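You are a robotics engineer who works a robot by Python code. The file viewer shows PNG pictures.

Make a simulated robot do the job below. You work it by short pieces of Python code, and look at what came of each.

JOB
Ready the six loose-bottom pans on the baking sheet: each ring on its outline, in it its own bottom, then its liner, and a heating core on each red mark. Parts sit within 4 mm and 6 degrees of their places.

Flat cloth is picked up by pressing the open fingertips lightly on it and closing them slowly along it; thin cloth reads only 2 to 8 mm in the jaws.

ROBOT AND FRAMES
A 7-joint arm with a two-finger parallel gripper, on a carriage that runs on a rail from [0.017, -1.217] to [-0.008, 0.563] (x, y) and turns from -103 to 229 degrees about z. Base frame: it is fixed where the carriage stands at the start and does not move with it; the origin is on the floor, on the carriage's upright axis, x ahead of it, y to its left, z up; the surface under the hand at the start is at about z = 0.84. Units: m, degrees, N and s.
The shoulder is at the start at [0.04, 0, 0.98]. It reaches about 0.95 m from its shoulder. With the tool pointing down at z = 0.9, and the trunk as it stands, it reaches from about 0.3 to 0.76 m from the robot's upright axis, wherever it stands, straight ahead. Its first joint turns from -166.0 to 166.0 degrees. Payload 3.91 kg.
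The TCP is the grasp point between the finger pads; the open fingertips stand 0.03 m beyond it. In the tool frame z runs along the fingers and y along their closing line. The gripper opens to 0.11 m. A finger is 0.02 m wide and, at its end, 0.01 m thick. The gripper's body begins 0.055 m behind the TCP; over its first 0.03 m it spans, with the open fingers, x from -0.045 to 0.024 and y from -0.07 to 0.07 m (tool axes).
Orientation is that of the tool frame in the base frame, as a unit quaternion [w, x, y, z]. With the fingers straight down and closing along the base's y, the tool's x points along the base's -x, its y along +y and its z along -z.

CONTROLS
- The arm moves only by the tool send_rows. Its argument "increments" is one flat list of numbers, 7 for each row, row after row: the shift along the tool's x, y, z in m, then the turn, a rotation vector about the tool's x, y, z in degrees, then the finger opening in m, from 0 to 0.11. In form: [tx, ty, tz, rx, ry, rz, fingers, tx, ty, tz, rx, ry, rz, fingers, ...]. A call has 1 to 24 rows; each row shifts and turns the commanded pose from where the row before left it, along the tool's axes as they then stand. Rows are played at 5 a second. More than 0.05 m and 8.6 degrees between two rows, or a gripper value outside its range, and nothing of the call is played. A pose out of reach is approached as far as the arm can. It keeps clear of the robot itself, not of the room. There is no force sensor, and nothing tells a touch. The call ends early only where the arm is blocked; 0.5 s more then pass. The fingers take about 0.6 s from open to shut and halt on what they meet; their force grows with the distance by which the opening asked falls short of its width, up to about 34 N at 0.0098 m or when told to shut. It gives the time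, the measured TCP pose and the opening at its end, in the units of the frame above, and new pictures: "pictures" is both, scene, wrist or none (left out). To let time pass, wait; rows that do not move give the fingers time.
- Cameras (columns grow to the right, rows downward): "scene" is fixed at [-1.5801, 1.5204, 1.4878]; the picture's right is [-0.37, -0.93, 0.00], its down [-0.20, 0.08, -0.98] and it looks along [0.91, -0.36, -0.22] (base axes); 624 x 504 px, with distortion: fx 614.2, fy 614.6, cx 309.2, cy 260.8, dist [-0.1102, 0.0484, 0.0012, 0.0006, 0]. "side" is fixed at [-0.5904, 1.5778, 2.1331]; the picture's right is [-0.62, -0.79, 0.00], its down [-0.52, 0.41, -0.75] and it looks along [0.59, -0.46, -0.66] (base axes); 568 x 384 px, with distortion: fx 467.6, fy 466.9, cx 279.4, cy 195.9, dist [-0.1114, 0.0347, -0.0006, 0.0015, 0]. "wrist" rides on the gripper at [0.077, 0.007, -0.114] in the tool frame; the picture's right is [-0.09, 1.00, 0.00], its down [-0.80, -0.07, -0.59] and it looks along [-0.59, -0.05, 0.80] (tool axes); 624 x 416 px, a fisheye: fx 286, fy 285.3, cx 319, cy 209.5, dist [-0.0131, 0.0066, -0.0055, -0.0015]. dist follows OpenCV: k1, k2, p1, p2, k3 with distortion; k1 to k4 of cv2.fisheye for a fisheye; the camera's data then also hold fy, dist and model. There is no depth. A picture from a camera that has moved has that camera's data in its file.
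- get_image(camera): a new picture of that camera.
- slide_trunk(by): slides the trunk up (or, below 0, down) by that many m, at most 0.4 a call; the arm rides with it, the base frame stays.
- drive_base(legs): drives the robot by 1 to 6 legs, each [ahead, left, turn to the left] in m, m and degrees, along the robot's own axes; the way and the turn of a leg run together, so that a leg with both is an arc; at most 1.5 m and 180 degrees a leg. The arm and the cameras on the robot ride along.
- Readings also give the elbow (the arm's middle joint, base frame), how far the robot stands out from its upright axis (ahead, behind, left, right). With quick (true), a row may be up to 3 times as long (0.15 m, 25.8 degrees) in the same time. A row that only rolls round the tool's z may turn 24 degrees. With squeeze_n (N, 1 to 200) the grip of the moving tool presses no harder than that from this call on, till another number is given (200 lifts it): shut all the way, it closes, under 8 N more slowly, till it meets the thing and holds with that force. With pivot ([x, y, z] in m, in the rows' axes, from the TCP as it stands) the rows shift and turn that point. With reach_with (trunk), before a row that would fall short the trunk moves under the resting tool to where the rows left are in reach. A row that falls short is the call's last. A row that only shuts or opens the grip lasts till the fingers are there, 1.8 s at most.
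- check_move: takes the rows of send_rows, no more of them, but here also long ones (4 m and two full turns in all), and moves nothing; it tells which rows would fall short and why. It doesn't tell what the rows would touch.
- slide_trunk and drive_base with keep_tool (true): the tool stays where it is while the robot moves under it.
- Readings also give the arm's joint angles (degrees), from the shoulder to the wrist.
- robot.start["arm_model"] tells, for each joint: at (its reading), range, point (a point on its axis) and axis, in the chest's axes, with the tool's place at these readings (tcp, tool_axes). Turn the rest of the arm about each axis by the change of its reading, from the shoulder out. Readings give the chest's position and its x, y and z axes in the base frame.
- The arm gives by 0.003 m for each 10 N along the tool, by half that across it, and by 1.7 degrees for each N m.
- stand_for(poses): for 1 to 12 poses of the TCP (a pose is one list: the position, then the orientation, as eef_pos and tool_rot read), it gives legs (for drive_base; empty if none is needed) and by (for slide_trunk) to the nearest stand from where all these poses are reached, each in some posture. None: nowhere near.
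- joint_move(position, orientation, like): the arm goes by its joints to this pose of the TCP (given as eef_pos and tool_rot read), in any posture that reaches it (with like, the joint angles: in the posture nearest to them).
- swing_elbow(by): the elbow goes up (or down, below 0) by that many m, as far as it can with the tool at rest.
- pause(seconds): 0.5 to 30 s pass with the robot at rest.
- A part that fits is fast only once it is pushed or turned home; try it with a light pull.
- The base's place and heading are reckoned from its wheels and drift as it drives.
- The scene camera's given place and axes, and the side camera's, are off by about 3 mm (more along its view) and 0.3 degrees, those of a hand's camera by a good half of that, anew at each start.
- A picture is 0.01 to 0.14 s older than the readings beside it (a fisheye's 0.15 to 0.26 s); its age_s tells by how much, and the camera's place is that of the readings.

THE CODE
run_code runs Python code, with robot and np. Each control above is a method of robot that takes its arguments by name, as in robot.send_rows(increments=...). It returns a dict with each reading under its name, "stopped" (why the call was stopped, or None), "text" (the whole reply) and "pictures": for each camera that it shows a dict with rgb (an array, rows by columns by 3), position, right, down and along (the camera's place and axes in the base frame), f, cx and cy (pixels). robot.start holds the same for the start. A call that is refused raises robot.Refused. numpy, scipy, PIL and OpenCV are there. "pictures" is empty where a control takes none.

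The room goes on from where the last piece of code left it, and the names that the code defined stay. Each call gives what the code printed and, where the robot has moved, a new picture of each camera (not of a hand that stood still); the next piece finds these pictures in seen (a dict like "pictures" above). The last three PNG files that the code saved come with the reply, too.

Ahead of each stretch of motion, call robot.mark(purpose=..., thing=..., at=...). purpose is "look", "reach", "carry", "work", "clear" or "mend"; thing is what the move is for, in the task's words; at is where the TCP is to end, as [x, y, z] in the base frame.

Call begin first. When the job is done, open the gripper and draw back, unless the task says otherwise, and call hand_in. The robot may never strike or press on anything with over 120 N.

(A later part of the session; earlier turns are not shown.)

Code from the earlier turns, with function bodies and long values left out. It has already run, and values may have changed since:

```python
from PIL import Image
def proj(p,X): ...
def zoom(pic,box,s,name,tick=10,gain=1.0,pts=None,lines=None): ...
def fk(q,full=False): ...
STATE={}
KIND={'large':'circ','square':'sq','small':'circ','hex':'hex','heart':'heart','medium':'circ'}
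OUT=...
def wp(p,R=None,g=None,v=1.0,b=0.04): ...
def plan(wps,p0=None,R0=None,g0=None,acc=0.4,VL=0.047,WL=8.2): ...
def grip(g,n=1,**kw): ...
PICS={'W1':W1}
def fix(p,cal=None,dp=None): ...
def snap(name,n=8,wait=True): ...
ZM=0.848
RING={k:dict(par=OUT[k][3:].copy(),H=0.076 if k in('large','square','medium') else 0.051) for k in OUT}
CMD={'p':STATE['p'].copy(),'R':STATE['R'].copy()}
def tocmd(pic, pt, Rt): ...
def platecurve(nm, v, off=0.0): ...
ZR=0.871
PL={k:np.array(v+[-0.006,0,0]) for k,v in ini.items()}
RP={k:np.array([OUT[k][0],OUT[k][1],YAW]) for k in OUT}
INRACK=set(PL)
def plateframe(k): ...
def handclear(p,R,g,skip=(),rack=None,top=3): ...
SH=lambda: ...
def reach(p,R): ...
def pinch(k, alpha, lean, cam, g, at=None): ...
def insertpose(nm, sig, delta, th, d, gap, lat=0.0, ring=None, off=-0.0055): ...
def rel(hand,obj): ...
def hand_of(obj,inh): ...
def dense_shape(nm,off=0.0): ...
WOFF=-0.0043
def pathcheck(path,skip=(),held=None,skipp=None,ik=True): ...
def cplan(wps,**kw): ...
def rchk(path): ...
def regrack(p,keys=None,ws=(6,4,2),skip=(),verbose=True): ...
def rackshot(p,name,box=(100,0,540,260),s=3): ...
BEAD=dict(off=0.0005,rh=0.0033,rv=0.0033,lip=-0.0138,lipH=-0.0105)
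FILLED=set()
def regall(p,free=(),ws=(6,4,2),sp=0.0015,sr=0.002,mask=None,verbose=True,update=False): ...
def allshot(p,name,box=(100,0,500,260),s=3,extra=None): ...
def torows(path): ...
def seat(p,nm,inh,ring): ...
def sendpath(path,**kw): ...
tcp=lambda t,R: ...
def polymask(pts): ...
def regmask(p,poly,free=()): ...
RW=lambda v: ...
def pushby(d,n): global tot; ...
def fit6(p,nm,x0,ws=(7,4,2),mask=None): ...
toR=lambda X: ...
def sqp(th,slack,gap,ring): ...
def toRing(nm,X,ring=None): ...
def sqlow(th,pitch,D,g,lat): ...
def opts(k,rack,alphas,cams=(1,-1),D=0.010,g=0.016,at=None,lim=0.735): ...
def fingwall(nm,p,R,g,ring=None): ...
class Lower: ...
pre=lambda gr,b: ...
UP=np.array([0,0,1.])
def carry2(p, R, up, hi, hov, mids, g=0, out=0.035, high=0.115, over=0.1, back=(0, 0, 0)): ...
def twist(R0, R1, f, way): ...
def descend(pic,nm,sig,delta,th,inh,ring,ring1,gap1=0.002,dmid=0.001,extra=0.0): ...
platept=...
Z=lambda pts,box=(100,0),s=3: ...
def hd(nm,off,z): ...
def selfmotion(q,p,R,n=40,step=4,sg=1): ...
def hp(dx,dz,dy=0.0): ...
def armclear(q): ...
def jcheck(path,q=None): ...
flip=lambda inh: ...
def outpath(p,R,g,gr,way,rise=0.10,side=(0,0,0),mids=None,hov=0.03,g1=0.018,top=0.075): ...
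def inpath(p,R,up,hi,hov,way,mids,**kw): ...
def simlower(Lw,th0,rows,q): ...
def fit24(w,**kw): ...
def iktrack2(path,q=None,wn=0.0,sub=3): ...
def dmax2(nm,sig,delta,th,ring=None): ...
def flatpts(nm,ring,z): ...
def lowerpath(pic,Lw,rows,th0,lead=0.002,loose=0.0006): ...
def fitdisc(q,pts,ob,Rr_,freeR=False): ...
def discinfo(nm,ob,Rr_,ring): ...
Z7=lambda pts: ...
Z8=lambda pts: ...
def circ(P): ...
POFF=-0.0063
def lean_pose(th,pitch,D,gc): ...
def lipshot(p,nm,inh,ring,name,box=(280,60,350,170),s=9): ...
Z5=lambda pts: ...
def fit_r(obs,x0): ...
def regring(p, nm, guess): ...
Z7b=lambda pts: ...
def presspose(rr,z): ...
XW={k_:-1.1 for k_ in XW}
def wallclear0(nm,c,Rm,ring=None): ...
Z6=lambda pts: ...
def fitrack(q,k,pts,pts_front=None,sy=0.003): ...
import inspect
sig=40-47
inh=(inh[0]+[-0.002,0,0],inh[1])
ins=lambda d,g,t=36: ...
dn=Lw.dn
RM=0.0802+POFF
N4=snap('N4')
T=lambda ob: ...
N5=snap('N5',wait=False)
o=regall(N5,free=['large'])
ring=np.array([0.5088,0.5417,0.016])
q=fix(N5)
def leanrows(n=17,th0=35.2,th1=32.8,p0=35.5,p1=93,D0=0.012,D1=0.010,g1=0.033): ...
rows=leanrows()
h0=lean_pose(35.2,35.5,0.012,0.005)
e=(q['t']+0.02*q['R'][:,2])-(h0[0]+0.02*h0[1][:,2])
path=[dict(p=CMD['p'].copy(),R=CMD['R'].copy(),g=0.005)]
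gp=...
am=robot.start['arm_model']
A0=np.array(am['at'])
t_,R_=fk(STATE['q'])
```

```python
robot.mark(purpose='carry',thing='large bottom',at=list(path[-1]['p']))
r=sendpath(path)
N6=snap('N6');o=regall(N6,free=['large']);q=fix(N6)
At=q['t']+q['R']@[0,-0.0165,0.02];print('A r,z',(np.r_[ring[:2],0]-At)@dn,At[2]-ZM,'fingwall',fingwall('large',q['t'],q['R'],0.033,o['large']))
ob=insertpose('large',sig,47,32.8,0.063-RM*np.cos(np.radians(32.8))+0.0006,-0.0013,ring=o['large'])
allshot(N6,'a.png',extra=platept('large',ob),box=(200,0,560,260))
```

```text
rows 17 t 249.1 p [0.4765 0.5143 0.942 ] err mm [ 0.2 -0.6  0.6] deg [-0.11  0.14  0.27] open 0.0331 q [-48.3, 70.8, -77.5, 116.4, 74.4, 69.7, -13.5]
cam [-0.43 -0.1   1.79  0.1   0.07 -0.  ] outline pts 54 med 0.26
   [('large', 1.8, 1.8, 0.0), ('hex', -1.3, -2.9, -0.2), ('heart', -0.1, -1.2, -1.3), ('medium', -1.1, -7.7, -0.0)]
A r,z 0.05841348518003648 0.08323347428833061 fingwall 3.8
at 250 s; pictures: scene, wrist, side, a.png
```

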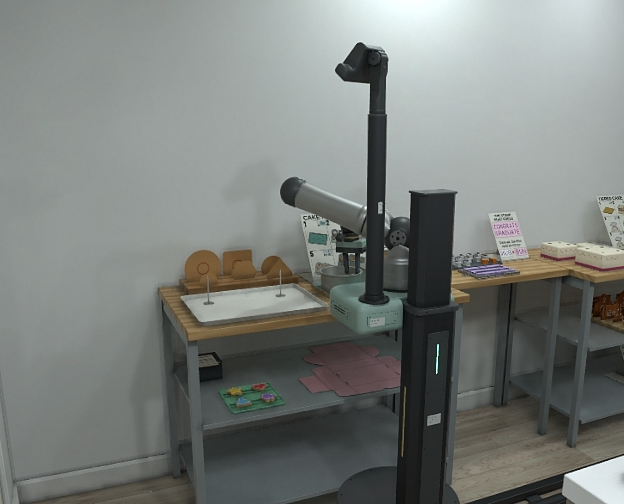

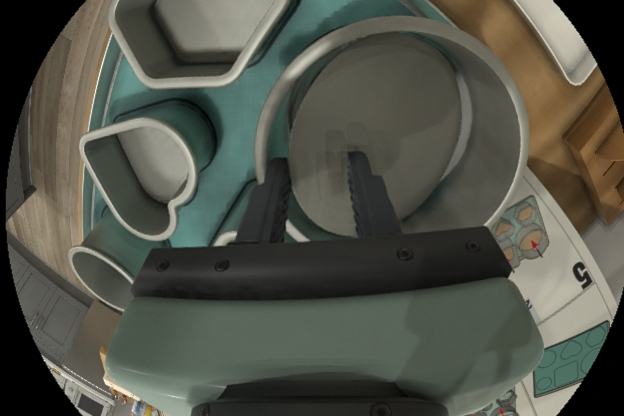

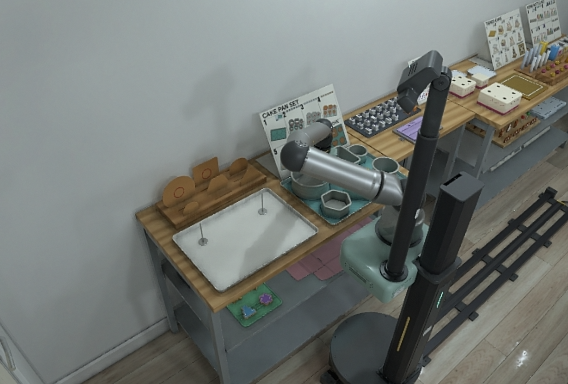

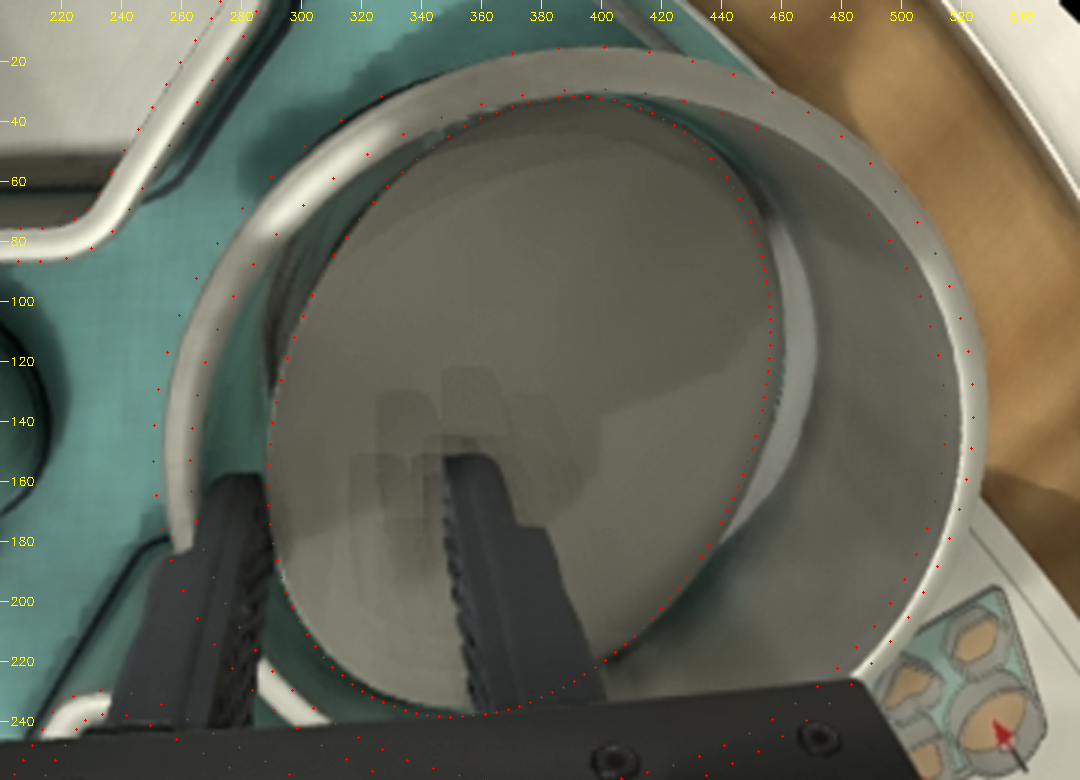

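```python
o=regring(N6,'large',[0.5115,0.5445,0.016]);ring=o['large'].copy();q=fix(N6)
At=q['t']+q['R']@[0,-0.0165,0.02];print('A r,z',(np.r_[ring[:2],0]-At)@dn,At[2]-ZM,'fingwall',fingwall('large',q['t'],q['R'],0.033,ring))
pts=Z([(268,440),(283,345),(320,262),(370,195),(700,128),(745,180),(775,260),(783,335),(775,420),(745,500),(690,585),(630,645),(430,712),(350,680),(295,600)],(200,0),3)
ob2,Rr=fitdisc(q,pts,ob,RM);discinfo('large',ob2,RM,ring)
allshot(N6,'a.png',extra=platept('large',ob2),box=(200,0,560,260))
```

```text
[(np.int64(72), [3.8, 3.2]), (np.int64(72), [3.8, 3.2]), (np.int64(72), [3.8, 3.2]), (np.int64(27), [3.6, 1.4]), (np.int64(17), [0.5, 3.0])]
cam [-0.2  -0.22  0.06 -0.12  0.33 -0.  ] outline pts 55 med 0.27
   [('large', 3.9, 3.2, 0.0), ('hex', -0.9, -2.6, -0.2), ('heart', 0.1, -0.9, -1.3), ('medium', -1.0, -7.6, 0.0)]
A r,z 0.0633916733360507 0.08161255877743978 fingwall 1.2
res [ 0.5  0.8  0.4  0.5  0.2  0.2  0.5  0.2  0.8  0.3  0.3  0.5  0.2  0.9  1.2 -0. ]
tilt 31.4 dir 41.4 centre [-0.0016  0.0017  0.0408] low r 0.0625 z 0.0014 top r 0.0638 z 0.0784
at 250 s; pictures: a.png
```

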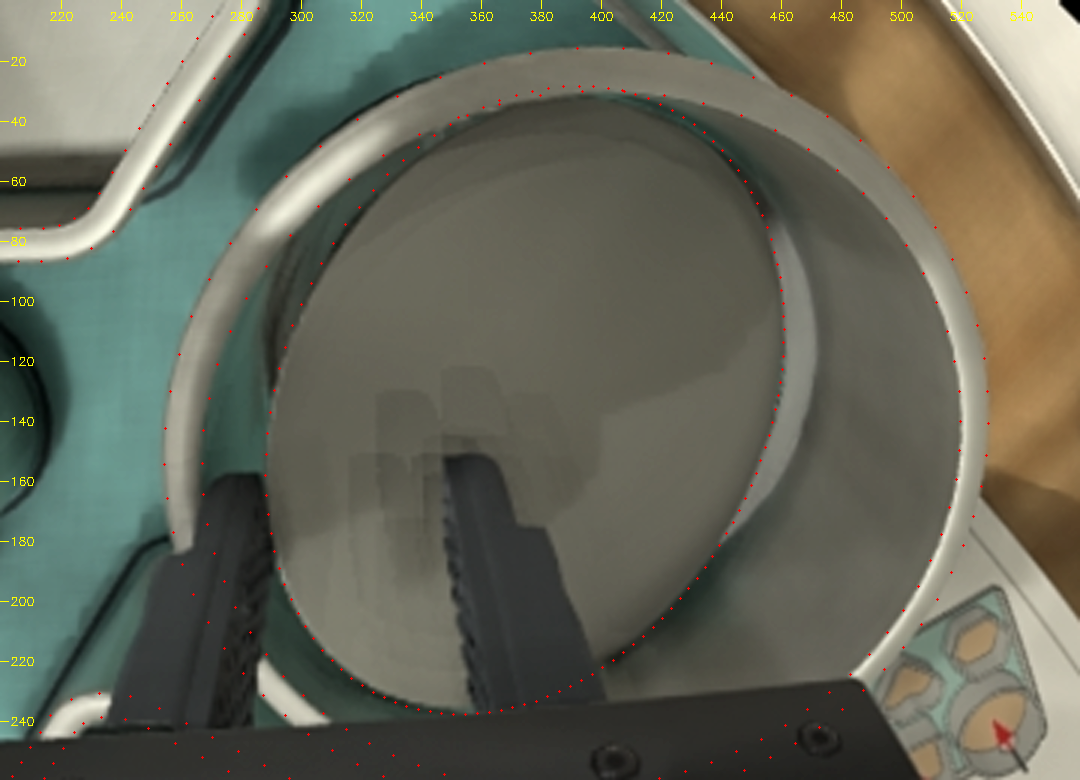

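```python
p,R=CMD['p'].copy(),CMD['R'].copy();g=0.033
b=-dn*0.0055
path=[dict(p=p,R=R,g=g)]+[dict(p=p+b*f+UP*z,R=R,g=g) for f,z in((0.25,0),(0.6,-0.0005),(0.9,-0.001),(1.0,0.0),(1.0,0.003),(0.95,0.007),(0.8,0.011))]
robot.mark(purpose='work',thing='large bottom',at=list(path[-1]['p']))
r=sendpath(path)
N7=snap('N7');o=regring(N7,'large',[0.5097,0.5425,0.016]);ring=o['large'].copy();q=fix(N7)
ob=insertpose('large',sig,47,19.5,0.064-RM*np.cos(np.radians(19.5))+0.0003,-0.0013,ring=ring)
allshot(N7,'a.png',extra=platept('large',ob),box=(200,0,560,260))
```

```text
rows 7 t 251.4 p [0.474  0.5119 0.9533] err mm [1.  0.1 0.8] deg [-0.09  0.1   0.2 ] open 0.033 q [-48.7, 70.1, -78.9, 117.0, 73.4, 70.5, -13.9]
[(np.int64(75), [-2.5, -1.0]), (np.int64(75), [-2.5, -1.0]), (np.int64(71), [-2.3, -0.7]), (np.int64(57), [-1.9, -0.5]), (np.int64(8), [6.8, 1.3])]
cam [ 0.81 -0.33  0.04 -0.11  0.26  0.02] outline pts 57 med 0.26
   [('large', -2.5, -1.0, 0.0), ('hex', -0.7, -2.5, -0.2), ('heart', 0.2, -0.7, -1.3), ('medium', -1.1, -7.5, -0.0)]
at 252 s; pictures: scene, wrist, side, a.png
```

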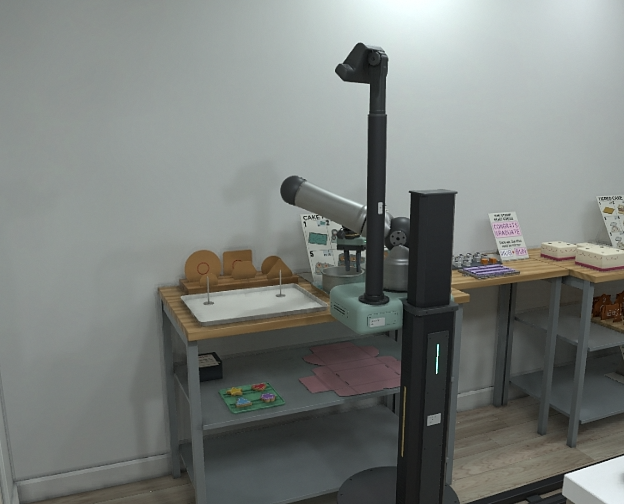

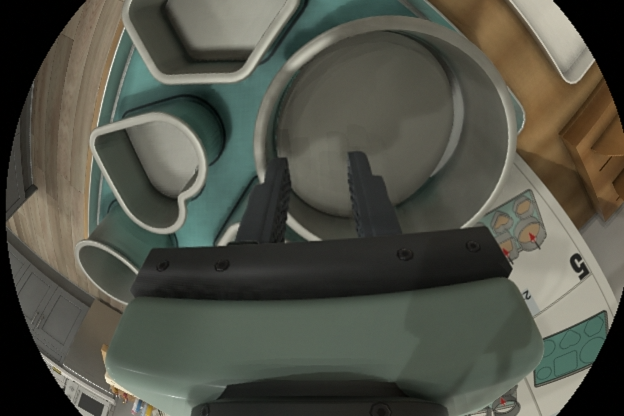

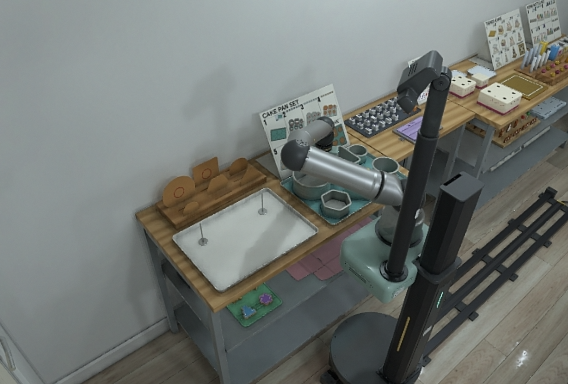

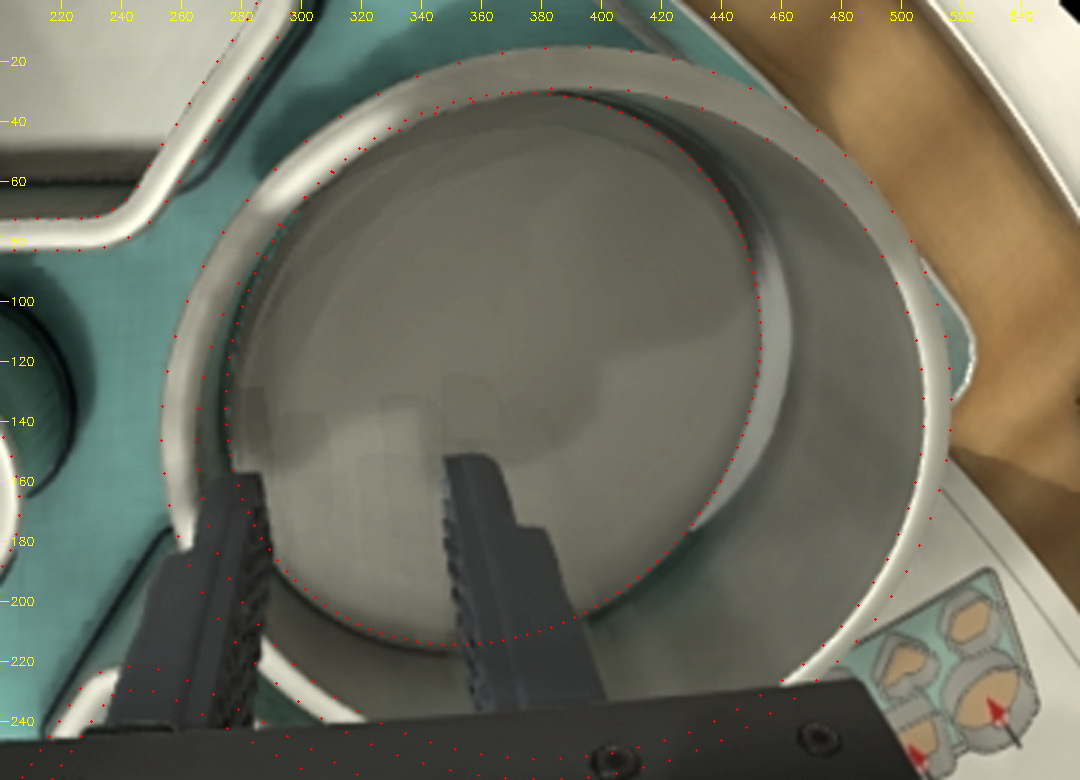

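```python
pts=Z([(228,400),(237,310),(275,225),(335,160),(620,108),(700,170),(745,250),(760,330),(748,420),(705,515),(640,585),(595,615),(430,650),(350,632),(290,590)],(200,0),3)
ob2,Rr=fitdisc(q,pts,ob,RM);top,dn2,th2=discinfo('large',ob2,RM,ring)
g=0.033;Rt=q['R'];C=np.r_[ring[:2],ZM]
def presspose(r_,z,Rt=Rt,g=g):
    # outer tip corner of the lower finger at radius r_ on the high side, height z
    return C-dn*r_+UP*z-Rt@[0,-g/2-0.010,0.03],Rt
zc=top[2]-ZM+0.002-(np.hypot(*(top[:2]-ring[:2]))-0.067)*np.tan(np.radians(th2));print('contact z',zc)
for z in (0.075,zc,zc-0.006,zc-0.012,zc-0.018):
    h=presspose(0.067,z);print(round(z,4),fingwall('large',*h,g,ring),handclear(*h,g,skip=('ring large',),top=2),handclear(*h,g,top=1))
print('now',toRing('large',q['t']+Rt@[0,-g/2-0.010,0.03],ring), np.hypot(*toRing('large',q['t']+Rt@[0,-g/2-0.010,0.03],ring)[:2]))
```

```text
res [2.2 0.2 0.8 0.1 0.3 0.2 0.3 0.1 0.2 0.4 0.1 0.3 1.2 0.4 0.9 0. ]
tilt 21.0 dir 45.6 centre [-0.005  -0.0028  0.0291] low r 0.0632 z 0.0017 top r 0.0749 z 0.0547
contact z 0.05365533176945154
0.075 8.0 [(41.7, 'ring square', 'finger'), (51.1, 'ring hex', 'finger')] [(8.4, 'ring large', 'finger')]
0.0537 8.0 [(40.9, 'ring square', 'finger'), (45.5, 'ring hex', 'finger')] [(8.4, 'ring large', 'finger')]
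0.0477 5.7 [(40.4, 'ring square', 'finger'), (45.5, 'ring hex', 'finger')] [(5.7, 'ring large', 'finger')]
0.0417 5.6 [(40.3, 'table', 'finger'), (40.4, 'ring square', 'finger')] [(5.7, 'ring large', 'finger')]
0.0357 5.6 [(34.3, 'table', 'finger'), (40.4, 'ring square', 'finger')] [(5.7, 'ring large', 'finger')]
now [-0.0537 -0.046   0.0827] 0.07072528837889498
at 252 s; pictures: none, as the robot has not moved
```

```python
zc=0.0525
w=[wp(*tocmd(N7,*presspose(0.068,zc+0.004)),g,v=0.3,b=0.002),wp(*tocmd(N7,*presspose(0.068,zc-0.012)),g,v=0.06)]
path=cplan(w);print(len(path))
robot.mark(purpose='work',thing='large bottom',at=list(path[-1]['p']))
r=sendpath(path)
N8=snap('N8');o=regring(N8,'large',ring);ring=o['large'].copy();q=fix(N8)
print('tip',toRing('large',q['t']+q['R']@[0,-g/2-0.010,0.03],ring))
allshot(N8,'a.png',extra=flatpts('large',ring,0.0033),box=(200,0,560,260))
```

```text
9
rows 8 t 253.7 p [0.4748 0.5137 0.9213] err mm [-0.  -0.5 10.8] deg [-0.81  0.67  0.1 ] open 0.033 q [-47.8, 72.9, -75.6, 116.1, 76.0, 68.4, -13.6]
[(np.int64(68), [-2.6, -0.8]), (np.int64(68), [-2.6, -0.8]), (np.int64(35), [-0.2, 0.5]), (np.int64(19), [-2.2, -4.4]), (np.int64(16), [-5.6, -1.8])]
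cam [ 0.93 -0.74 -0.78 -0.12  0.3   0.15] outline pts 48 med 0.3
   [('large', -2.7, -0.8, 0.0), ('hex', -0.9, -2.7, -0.2), ('heart', 0.2, -0.9, -1.2), ('medium', -0.9, -7.4, 0.0)]
tip [-0.0528 -0.0451  0.0521]
at 254 s; pictures: scene, wrist, side, a.png
```

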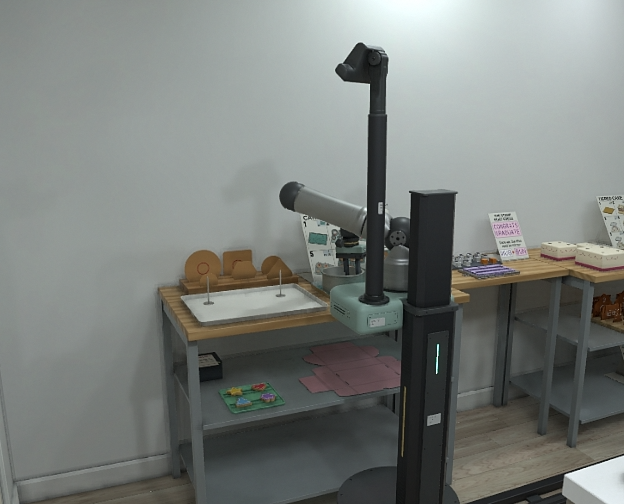

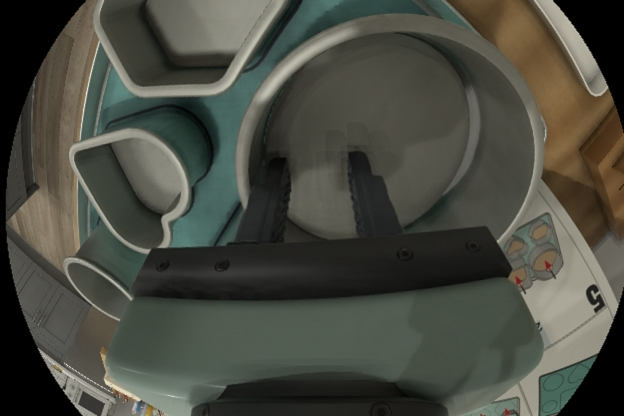

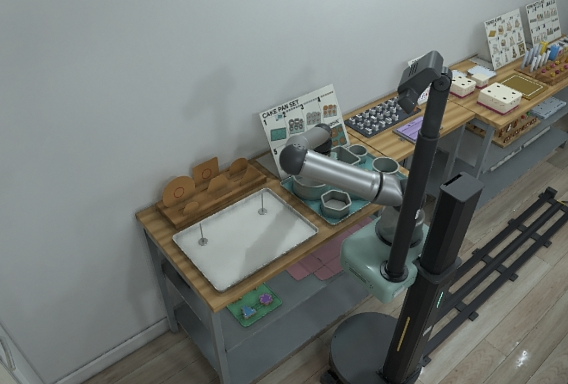

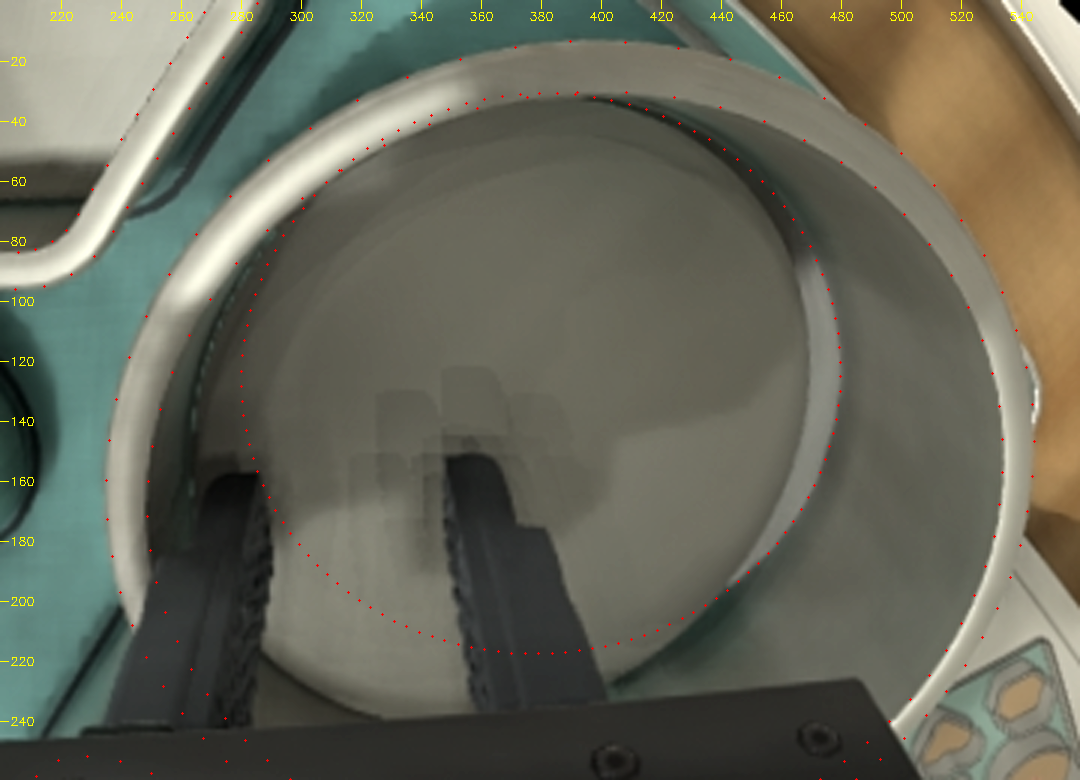

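```python
C20=STATE['cp'].copy();R20=STATE['cR'].copy();P20=STATE['p'].copy();tot=np.zeros(3);CMD['R']=R20.copy()
pushby(-UP*0.004-dn*0.0025,3)
N9=snap('N9');print('moved',((STATE['p']-P20)*1e3).round(1));o=regring(N9,'large',ring);ring=o['large'].copy();q=fix(N9)
print('tip',toRing('large',q['t']+q['R']@[0,-g/2-0.010,0.03],ring))
allshot(N9,'a.png',extra=flatpts('large',ring,0.0033),box=(200,0,560,260))
```

```text
cmd mm [-1.9 -1.6 -4. ] moved [ -2.3  -2.  -15.2] open 0.0326 None t 255.4
moved [ -2.2  -2.  -14.7]
[(np.int64(67), [-3.6, -1.2]), (np.int64(67), [-3.6, -1.2]), (np.int64(66), [-3.6, -1.1]), (np.int64(38), [-1.2, 0.1]), (np.int64(22), [-2.8, -5.0])]
cam [-0.13 -0.65 -1.31 -0.15  0.33  0.14] outline pts 49 med 0.31
   [('large', -3.6, -1.2, 0.0), ('hex', -1.2, -2.7, -0.2), ('heart', 0.1, -0.9, -1.1), ('medium', -0.9, -7.4, -0.0)]
tip [-0.0538 -0.0458  0.0372]
at 256 s; pictures: scene, wrist, side, a.png
```

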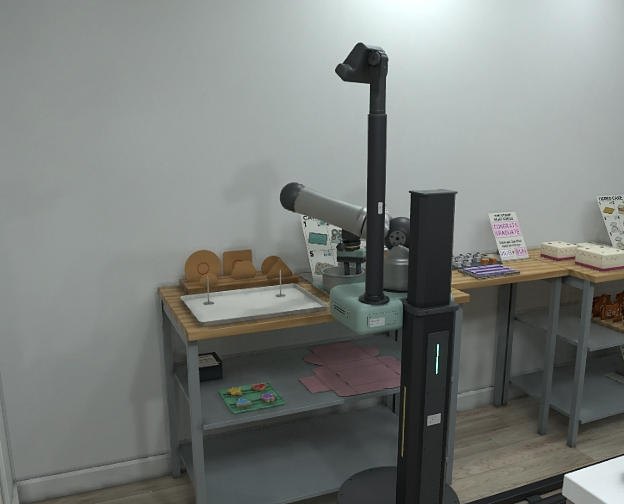

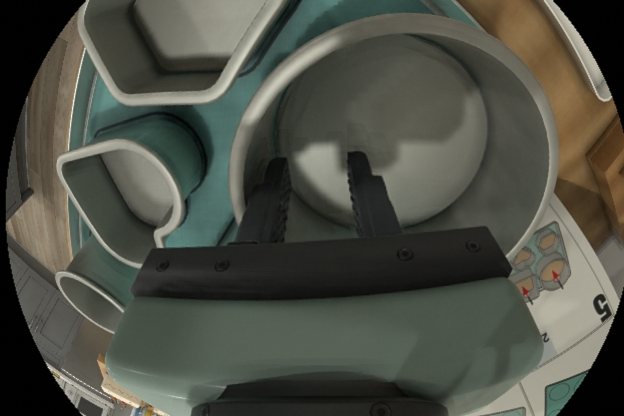

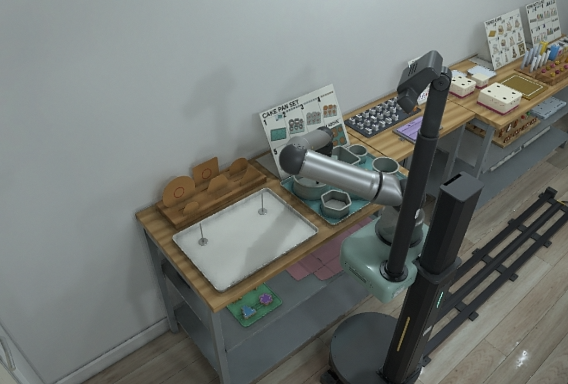

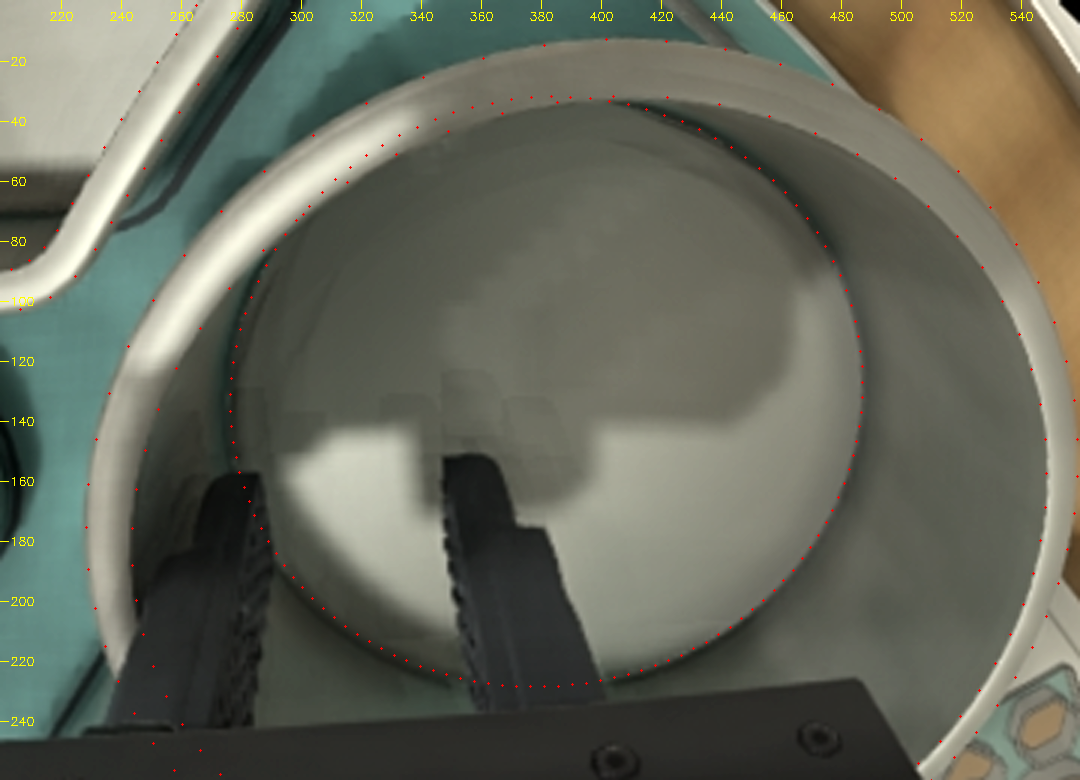

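```python
RP['large']=ring.copy();FILLED.add('large');RP['hex'][:2]=OUT['hex'][:2]+np.array([-0.0008,-0.0028]);RP['medium'][:2]=OUT['medium'][:2]+np.array([-0.001,-0.0074])
print(KIND,RING,BEAD,WOFF,XW)
for nm in ('hex','square','heart'):
    P2=dense_shape(nm,POFF);print(nm,[(a,round(float((P2@[np.cos(np.radians(a)),np.sin(np.radians(a))]).max())*1e3,1)) for a in range(0,360,30)])
```

```text
{'large': 'circ', 'square': 'sq', 'small': 'circ', 'hex': 'hex', 'heart': 'heart', 'medium': 'circ'} {'large': {'par': array([0.0802]), 'H': 0.07475444022794415}, 'square': {'par': array([0.0679, 0.0178]), 'H': 0.07475444022794415}, 'small': {'par': array([0.0427]), 'H': 0.04977609265833945}, 'hex': {'par': array([0.0542, 0.0188]), 'H': 0.04977609265833945}, 'heart': {'par': array([0.037 , 0.0245, 0.0572, 0.0173]), 'H': 0.04977609265833945}, 'medium': {'par': array([0.0556]), 'H': 0.07475444022794415}} {'off': -0.0008343545373587942, 'rh': 0.003526204374025578, 'rv': 0.0011999158829557848, 'lip': -0.014792523757764643, 'lipH': -0.012120826324352798} -0.0043 {'small': -1.1, 'medium': -1.1, 'large': -1.1, 'square': -1.1, 'heart': -1.1, 'hex': -1.1}
hex [(0, 47.9), (30, 53.3), (60, 47.9), (90, 53.3), (120, 47.9), (150, 53.3), (180, 47.9), (210, 53.3), (240, 47.9), (270, 53.3), (300, 47.9), (330, 53.3)]
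square [(0, 61.6), (30, 79.8), (60, 79.8), (90, 61.6), (120, 79.8), (150, 79.8), (180, 61.6), (210, 79.8), (240, 79.8), (270, 61.6), (300, 79.8), (330, 79.8)]
heart [(0, 30.7), (30, 42.9), (60, 51.8), (90, 55.1), (120, 51.8), (150, 60.5), (180, 68.2), (210, 60.5), (240, 51.8), (270, 55.1), (300, 51.8), (330, 42.9)]
at 256 s; pictures: none, as the robot has not moved
```

```python
def gripinfo(k,al,lean,cam,D=0.010,at=None,rack=None):
    gr=pinch(k,al,lean,cam,D,at);gr0=pinch(k,al,0,cam,D,at);inh=rel(gr0,plateframe(k))
    rk=set(INRACK if rack is None else rack)-{k}
    print(k[0],al,lean,cam,'tcp',gr[0].round(3),'reach %.3f'%reach(*gr),handclear(*gr,0.018,rack=rk,top=2),'inh',inh[0].round(4))
    return gr,gr0,inh
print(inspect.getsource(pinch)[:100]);print(SH())
for a in [(('hex','L'),30,0,1),(('hex','L'),30,0,-1),(('hex','L'),30,4,1),(('small','L'),40,0,1),(('small','L'),40,0,-1),(('small','L'),30,0,1),(('small','L'),50,0,-1),(('medium','L'),10,0,1),(('medium','L'),10,0,-1),(('medium','L'),10,4,-1),(('medium','L'),30,0,-1),(('large','L'),45,8,-1),(('large','L'),55,4,-1),(('large','L'),60,4,-1),(('large','L'),45,8,1)]:
    gripinfo(*a)
for l in (8,12): gripinfo(('square','L'),30,l,1,at=[-0.0625,0.028]);gripinfo(('square','L'),30,l,-1,at=[-0.0625,0.028])
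for l in (0,4): gripinfo(('heart','L'),-30,l,-1,at=[-0.0674,-0.0059])
```

```text
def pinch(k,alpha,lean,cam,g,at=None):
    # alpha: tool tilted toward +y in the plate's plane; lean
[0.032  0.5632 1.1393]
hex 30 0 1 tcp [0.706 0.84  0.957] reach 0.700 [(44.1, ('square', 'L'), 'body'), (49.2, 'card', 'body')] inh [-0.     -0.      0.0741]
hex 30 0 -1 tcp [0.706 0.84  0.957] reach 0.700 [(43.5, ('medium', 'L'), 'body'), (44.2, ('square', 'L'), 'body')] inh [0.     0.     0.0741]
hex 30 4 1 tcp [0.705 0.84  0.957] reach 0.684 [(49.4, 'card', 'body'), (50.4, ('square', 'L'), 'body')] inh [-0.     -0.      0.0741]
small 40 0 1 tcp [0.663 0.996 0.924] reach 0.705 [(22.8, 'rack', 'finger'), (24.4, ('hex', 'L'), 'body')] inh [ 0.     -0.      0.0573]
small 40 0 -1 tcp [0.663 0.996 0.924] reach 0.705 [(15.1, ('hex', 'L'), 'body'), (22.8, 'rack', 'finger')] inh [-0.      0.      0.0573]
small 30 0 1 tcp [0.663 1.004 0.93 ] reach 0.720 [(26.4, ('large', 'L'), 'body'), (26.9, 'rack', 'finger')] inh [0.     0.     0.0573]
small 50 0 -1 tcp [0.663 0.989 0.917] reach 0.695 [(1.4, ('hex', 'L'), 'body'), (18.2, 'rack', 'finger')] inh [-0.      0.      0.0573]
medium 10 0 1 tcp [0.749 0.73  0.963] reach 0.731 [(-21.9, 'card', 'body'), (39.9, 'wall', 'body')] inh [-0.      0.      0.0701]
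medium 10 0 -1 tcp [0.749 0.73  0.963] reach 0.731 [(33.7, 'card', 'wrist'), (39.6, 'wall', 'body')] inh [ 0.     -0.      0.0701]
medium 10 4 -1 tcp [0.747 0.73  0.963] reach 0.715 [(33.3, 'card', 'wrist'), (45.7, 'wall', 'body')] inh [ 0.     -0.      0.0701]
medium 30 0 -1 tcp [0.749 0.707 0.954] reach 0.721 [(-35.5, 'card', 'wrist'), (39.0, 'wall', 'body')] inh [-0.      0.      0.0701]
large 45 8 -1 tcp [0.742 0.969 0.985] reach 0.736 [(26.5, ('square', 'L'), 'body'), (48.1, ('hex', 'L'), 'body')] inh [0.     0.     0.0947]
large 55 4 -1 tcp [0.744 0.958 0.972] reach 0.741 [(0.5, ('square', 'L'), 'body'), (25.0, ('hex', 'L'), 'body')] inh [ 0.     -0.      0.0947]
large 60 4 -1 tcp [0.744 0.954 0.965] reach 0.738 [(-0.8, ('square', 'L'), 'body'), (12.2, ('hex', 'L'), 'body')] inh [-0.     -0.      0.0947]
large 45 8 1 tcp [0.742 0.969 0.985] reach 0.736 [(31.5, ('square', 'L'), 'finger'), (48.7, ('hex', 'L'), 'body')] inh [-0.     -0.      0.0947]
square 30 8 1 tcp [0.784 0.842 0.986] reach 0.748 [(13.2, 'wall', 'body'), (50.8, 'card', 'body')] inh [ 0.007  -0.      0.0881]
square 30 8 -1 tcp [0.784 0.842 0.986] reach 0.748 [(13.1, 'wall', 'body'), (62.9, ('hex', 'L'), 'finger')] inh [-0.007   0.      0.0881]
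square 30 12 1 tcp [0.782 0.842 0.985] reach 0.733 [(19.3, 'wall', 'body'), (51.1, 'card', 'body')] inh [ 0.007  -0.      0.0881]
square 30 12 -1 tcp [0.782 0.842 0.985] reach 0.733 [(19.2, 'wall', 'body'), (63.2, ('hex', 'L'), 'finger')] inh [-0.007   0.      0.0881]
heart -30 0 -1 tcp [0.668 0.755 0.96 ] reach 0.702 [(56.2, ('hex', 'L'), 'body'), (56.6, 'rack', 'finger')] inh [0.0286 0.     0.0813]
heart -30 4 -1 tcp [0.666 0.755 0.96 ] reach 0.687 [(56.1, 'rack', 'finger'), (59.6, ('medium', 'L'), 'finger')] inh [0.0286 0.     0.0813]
at 256 s; pictures: none, as the robot has not moved
```

```python
ZB=0.002
def insinfo(nm,inh,al,dn_deg,ths,delta=None,sig=None):
    delta=-al if delta is None else delta
    sig=dn_deg-delta if sig is None else sig
    for th in ths:
        d=dmax2(nm,sig,delta,th);ob=insertpose(nm,sig,delta,th,d,ZB);h=hand_of(ob,inh)
        hb=(h[0]-h[1][:,2]*0.015,h[1])
        print(nm,'dn',sig+delta,'th',th,'d %.1f'%(d*1e3),'reach %.3f'%reach(*h),'fw',fingwall(nm,*h,0.001),fingwall(nm,*h,0.008),handclear(*h,0.008,top=2,skip=('ring '+nm,)),handclear(*h,0.008,top=1))
for cam in (1,-1):
    gr,gr0,ih=gripinfo(('hex','L'),30,0,cam)
    for dd in (90,150,30): insinfo('hex',ih,30,dd,(36,42,48))
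```

```text
hex 30 0 1 tcp [0.706 0.84  0.957] reach 0.700 [(44.1, ('square', 'L'), 'body'), (49.2, 'card', 'body')] inh [-0.     -0.      0.0741]
hex dn 90 th 36 d 5.9 reach 0.409 fw 10.2 6.9 [(17.4, 'ring heart', 'body'), (51.3, 'ring square', 'body')] [(6.6, 'ring hex', 'finger')]
hex dn 90 th 42 d 7.6 reach 0.392 fw 19.4 16.2 [(31.7, 'ring heart', 'finger'), (52.2, 'ring square', 'body')] [(15.9, 'ring hex', 'finger')]
hex dn 90 th 48 d 9.3 reach 0.376 fw 27.6 24.4 [(43.5, 'ring heart', 'finger'), (58.3, 'ring square', 'body')] [(24.2, 'ring hex', 'finger')]
hex dn 150 th 36 d 5.9 reach 0.534 fw 10.2 6.9 [(-1.2, 'ring large', 'body'), (8.2, 'ring square', 'body')] [(-1.2, 'ring large', 'body')]
hex dn 150 th 42 d 7.6 reach 0.510 fw 19.4 16.2 [(8.5, 'ring large', 'body'), (24.5, 'ring square', 'body')] [(8.5, 'ring large', 'body')]
hex dn 150 th 48 d 9.3 reach 0.486 fw 27.6 24.4 [(20.5, 'ring large', 'finger'), (41.1, 'ring square', 'body')] [(20.5, 'ring large', 'finger')]
hex dn 30 th 36 d 5.9 reach 0.205 fw 10.2 6.9 [(-14.7, 'chest', 'body'), (32.0, 'sheet', 'finger')] [(-14.7, 'chest', 'body')]
hex dn 30 th 42 d 7.6 reach 0.200 fw 19.4 16.2 [(3.6, 'chest', 'body'), (40.8, 'sheet', 'finger')] [(3.6, 'chest', 'body')]
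hex dn 30 th 48 d 9.3 reach 0.201 fw 27.6 24.4 [(22.6, 'chest', 'body'), (49.6, 'sheet', 'finger')] [(22.6, 'chest', 'body')]
hex 30 0 -1 tcp [0.706 0.84  0.957] reach 0.700 [(43.5, ('medium', 'L'), 'body'), (44.2, ('square', 'L'), 'body')] inh [0.     0.     0.0741]
hex dn 90 th 36 d 5.9 reach 0.409 fw 10.2 6.9 [(15.0, 'ring heart', 'body'), (40.1, 'ring square', 'body')] [(6.6, 'ring hex', 'finger')]
hex dn 90 th 42 d 7.6 reach 0.392 fw 19.4 16.2 [(31.7, 'ring heart', 'finger'), (58.9, 'sheet', 'finger')] [(15.9, 'ring hex', 'finger')]
hex dn 90 th 48 d 9.3 reach 0.376 fw 27.6 24.4 [(43.5, 'ring heart', 'finger'), (60.3, 'ring large', 'finger')] [(24.2, 'ring hex', 'finger')]
hex dn 150 th 36 d 5.9 reach 0.534 fw 10.2 6.9 [(-1.3, 'ring large', 'body'), (-0.2, 'ring square', 'body')] [(-1.3, 'ring large', 'body')]
hex dn 150 th 42 d 7.6 reach 0.510 fw 19.4 16.2 [(8.5, 'ring large', 'body'), (18.9, 'ring square', 'body')] [(8.5, 'ring large', 'body')]
hex dn 150 th 48 d 9.3 reach 0.486 fw 27.6 24.4 [(20.5, 'ring large', 'finger'), (36.8, 'ring square', 'body')] [(20.5, 'ring large', 'finger')]
hex dn 30 th 36 d 5.9 reach 0.205 fw 10.2 6.9 [(-12.1, 'chest', 'wrist'), (32.0, 'sheet', 'finger')] [(-12.1, 'chest', 'wrist')]
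hex dn 30 th 42 d 7.6 reach 0.200 fw 19.4 16.2 [(15.7, 'chest', 'wrist'), (40.8, 'sheet', 'finger')] [(15.7, 'chest', 'wrist')]
hex dn 30 th 48 d 9.3 reach 0.201 fw 27.6 24.4 [(27.8, 'chest', 'body'), (49.6, 'sheet', 'finger')] [(24.2, 'ring hex', 'finger')]
at 256 s; pictures: none, as the robot has not moved
```

```python
def trial(k,al,lean,cam,dn_deg,th,p,R,g,q0,at=None,delta=None,mo=([0.56,0.70,1.10],0.55),mi=([0.52,0.66,1.12],0.45),ways=((1,-1),(1,-1)),rise=0.09,D=0.010,**kw):
    nm=k[0];gr=pinch(k,al,lean,cam,D,at);gr0=pinch(k,al,0,cam,D,at);ih=rel(gr0,plateframe(k));delta=-al if delta is None else delta;sig=dn_deg-delta
    hi=hand_of(insertpose(nm,sig,delta,th,0.002,ZB),ih);hov=RING[nm]['H']+0.004
    for wo in ways[0]:
        a=twist(R,gr[1],1,wo)[1]
        if abs(a)>260: continue
        P=plan(outpath(p,R,g,gr,wo,rise=rise,mids=[mo])+[wp(*gr,0.018)],p0=p,R0=R,g0=g);print('out way',wo,a);pathcheck(P,skip=(k,));q1=jcheck(P,q0)
        for wi in ways[1]:
            a=twist(gr[1],hi[1],1,wi)[1]
            if abs(a)>280: continue
            P=plan(inpath(*gr,UP,hi,hov,wi,[mi],**kw)+[wp(*hi,0)],p0=gr[0],R0=gr[1],g0=0);print('  in way',wi,a);pathcheck(P,skip=(k,'ring '+nm),held=(nm,ih));q2=jcheck(P,q1)
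for cam in (1,-1):
    print('CAM',cam);trial(('hex','L'),30,0,cam,90,37,CMD['p'],CMD['R'],0.033,STATE['q'])
```

```text
CAM 1
out way 1 140
rows 22 max reach 0.700 min 0.448 hand [('ring large', 4.9, 0, 'finger'), ('ring square', 38.6, 0, 'finger'), ('ring hex', 43.3, 0, 'finger'), (('square', 'L'), 44.1, 21, 'body')]
   q end [ -33.   74.  -52.   51.   82.   79. -104.] margins [98. 44. 62. 29. 82. 33. 68.] max step 10.0 err 0.0002 arm (59, 'card') elbow end [0.36 0.75 1.22]
  in way -1 -76
rows 19 max reach 0.705 min 0.397 hand [('ring heart', 20.0, 18, 'body'), ('card', 49.2, 0, 'body'), ('ring square', 51.3, 18, 'body'), (('square', 'L'), 55.9, 0, 'body')] plate [('rack', -12.7, 0), ('table', 5.4, 18), ('sheet', 9.1, 18), ('ring large', 21.5, 17)]
   q end [ -10.   64.  -55.  125.   73.   99. -101.] margins [120.  45.  78.  20.  82.  12.  68.] max step 12.0 err 0.0002 arm (62, 'card') elbow end [0.38 0.6  1.29]
out way -1 -220
rows 31 max reach 0.700 min 0.450 hand [('ring large', 4.9, 0, 'finger'), ('card', 35.3, 24, 'body'), ('ring square', 38.6, 0, 'finger'), ('ring hex', 43.3, 0, 'finger')]
   q end [-36.  77. -60.  52.  90.  82. 172.] margins [108.  40.  50.  30.  74.   0.   0.] max step 11.0 err 0.3695 arm (59, 'card') elbow end [0.35 0.76 1.21]
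  in way -1 -76
rows 19 max reach 0.705 min 0.397 hand [('ring heart', 20.0, 18, 'body'), ('card', 49.2, 0, 'body'), ('ring square', 51.3, 18, 'body'), (('square', 'L'), 55.9, 0, 'body')] plate [('rack', -12.7, 0), ('table', 5.4, 18), ('sheet', 9.1, 18), ('ring large', 21.5, 17)]
   q end [-19.  95. -75. 114.  74. 115. 172.] margins [115.  14.  46.  33.  74.   0.   0.] max step 13.0 err 0.4078 arm (47, 'ring medium') elbow end [0.4  0.65 1.1 ]
CAM -1
out way -1 -42
rows 15 max reach 0.700 min 0.451 hand [('ring large', 4.9, 0, 'finger'), ('ring square', 38.5, 0, 'finger'), ('ring hex', 43.3, 0, 'finger'), (('medium', 'L'), 43.5, 14, 'body')]
   q end [-37.  79. -66.  51.  95.  85.  75.] margins [111.  39.  63.  30.  69.  18.  95.] max step 10.0 err 0.0002 arm (59, 'card') elbow end [0.35 0.76 1.19]
  in way -1 -76
rows 19 max reach 0.705 min 0.397 hand [('ring heart', 18.1, 18, 'body'), ('ring square', 43.6, 18, 'body'), ('sheet', 47.0, 18, 'body'), (('square', 'L'), 56.0, 0, 'body')] plate [('rack', -12.7, 0), ('table', 5.4, 18), ('sheet', 9.1, 18), ('ring large', 21.5, 17)]
   q end [-16.  72. -62. 125.  78. 109.  76.] margins [116.  40.  65.  20.  69.   2.  86.] max step 12.0 err 0.0002 arm (62, 'card') elbow end [0.39 0.63 1.24]
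at 256 s; pictures: none, as the robot has not moved
```

```python
k=('hex','L');gr=pinch(k,30,0,1,0.010);gr0=gr
path=fit24(outpath(CMD['p'],CMD['R'],0.033,gr,1,rise=0.09,side=dn*0.005,mids=[([0.56,0.70,1.10],0.55)],hov=0.025))
pathcheck(path);jcheck(path,STATE['q']);print(rchk(path))
robot.mark(purpose='reach',thing='hex liner',at=list(gr[0]))
r=sendpath(path)
O1=snap('O1');regrack(O1);rackshot(O1,'a.png')
```

```text
rows 21 max reach 0.700 min 0.451 hand [('ring large', 7.5, 0, 'finger'), (('hex', 'L'), 14.1, 20, 'finger'), ('ring square', 40.2, 0, 'finger'), ('ring hex', 44.7, 0, 'finger')]
   q end [ -33.   72.  -52.   51.   81.   80. -103.] margins [98. 46. 62. 30. 83. 33. 69.] max step 10.0 err 0.0002 arm (65, 'card') elbow end [0.35 0.74 1.23]
every row is in reach
rows 21 t 260.6 p [0.7069 0.8386 0.981 ] err mm [ 0.6 -1.7 -0.7] deg [ 0.28  0.09 -0.1 ] open 0.0174 q [-32.9, 72.3, -51.5, 51.3, 81.0, 80.1, -103.5]
regrack [-2.4   0.84 -3.    0.04  0.04 -0.08] 39 med 0.43
at 261 s; pictures: scene, wrist, side, a.png
```

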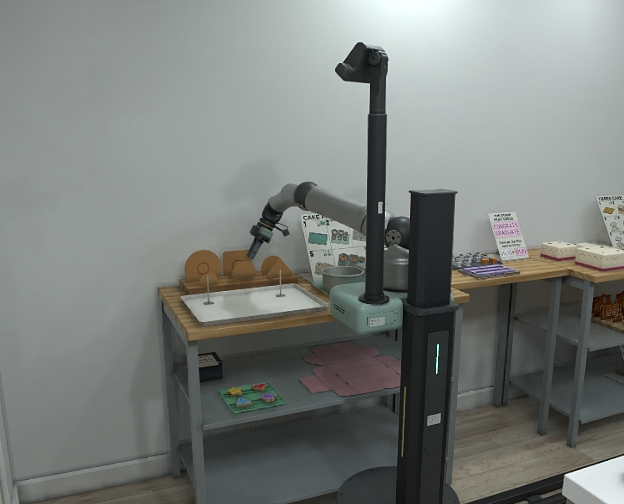

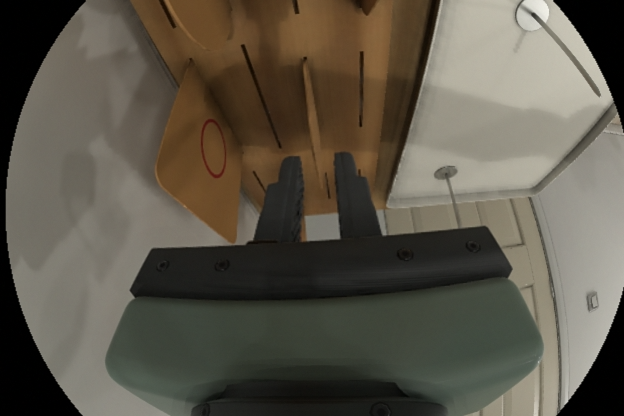

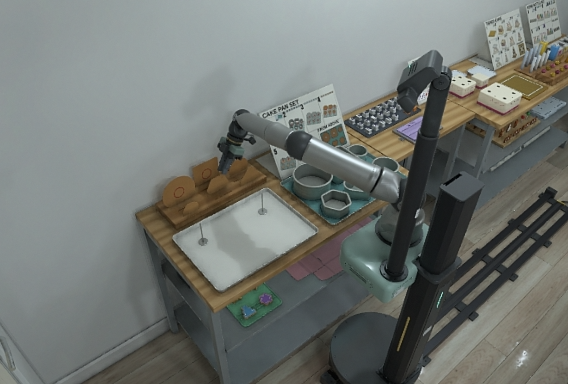

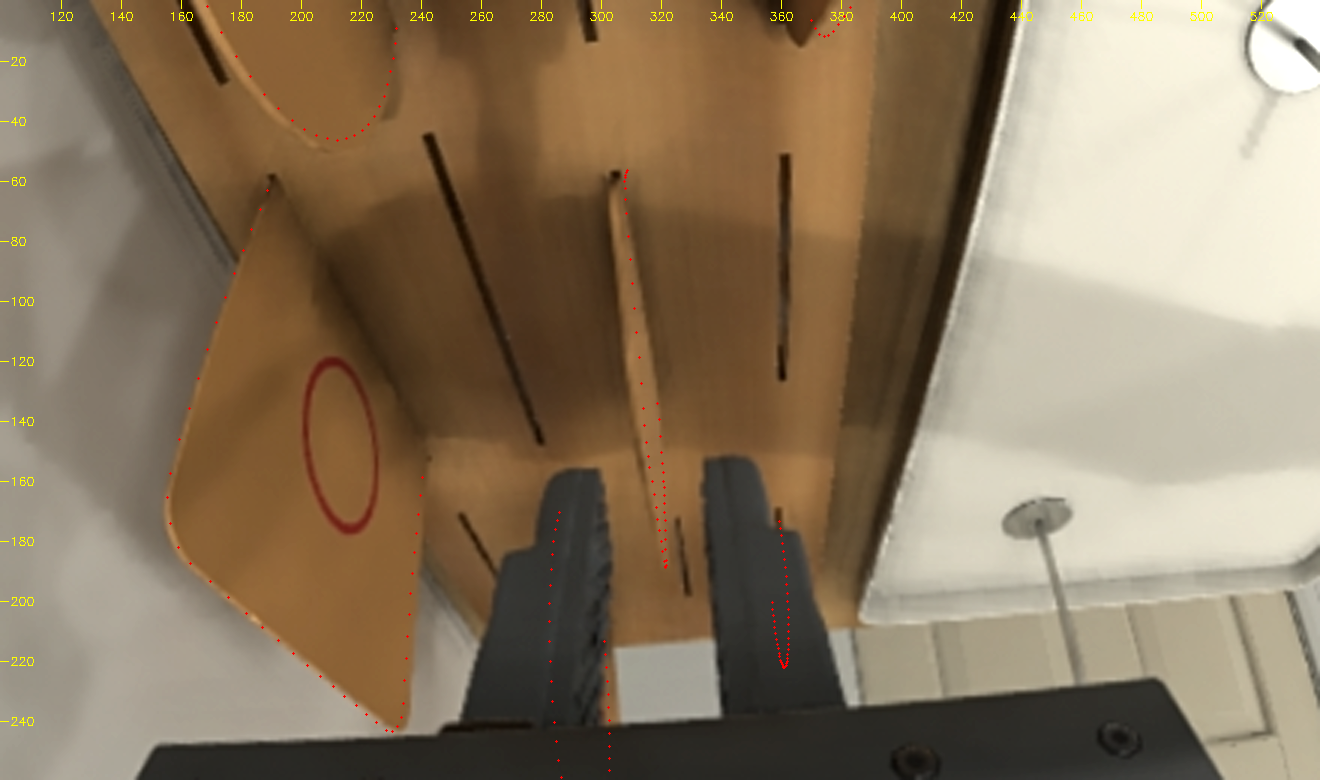

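```python
q=fix(O1);X=platecurve('hex',PL[k])[0];pts=proj(q,X[X[:,2]>ZR])
Image.fromarray(np.hstack([zoom(O1,(290,45,345,205),6,None,gain=1.5,pts=pts),zoom(O1,(290,45,345,205),6,None,gain=1.5)])).save('a.png')
print(q['t'],gr[0],tocmd(O1,*gr)[0]-CMD['p'])
for nm_,ref in (('hexB',None),): pass
print([n for n in PICS])
```

```text
[0.7053 0.839  0.9784] [0.7063 0.8403 0.9567] [ 0.001   0.0013 -0.0217]
['W1', 'W2', 'W2c', 'G1', 'G2', 'G3', 'G4', 'G5', 'G5s', 'G6', 'G7', 'G7s', 'G8', 'G9', 'G10', 'G10s', 'G11', 'G12', 'G12s', 'G13', 'G14', 'G14s', 'G15', 'H1', 'H2', 'H3', 'H4', 'H5', 'H6', 'H7', 'H8', 'H9', 'H9b', 'H10', 'H11', 'H12', 'H13', 'H14', 'H15', 'H16', 'H17', 'H18', 'H19', 'H20', 'H21', 'H22', 'H23', 'H24', 'H25', 'H26', 'H27', 'H28', 'H29', 'J1', 'J2', 'J3', 'J4', 'J5', 'J6', 'J7', 'K1', 'K2', 'K3', 'K4', 'K5', 'K6', 'M1', 'M2', 'M3', 'M4', 'M5', 'M6', 'M7', 'M8', 'M9', 'M10', 'M11', 'N1', 'N2', 'N3', 'N4', 'N5', 'N6', 'N7', 'N8', 'N9', 'O1']
at 261 s; pictures: a.png
```

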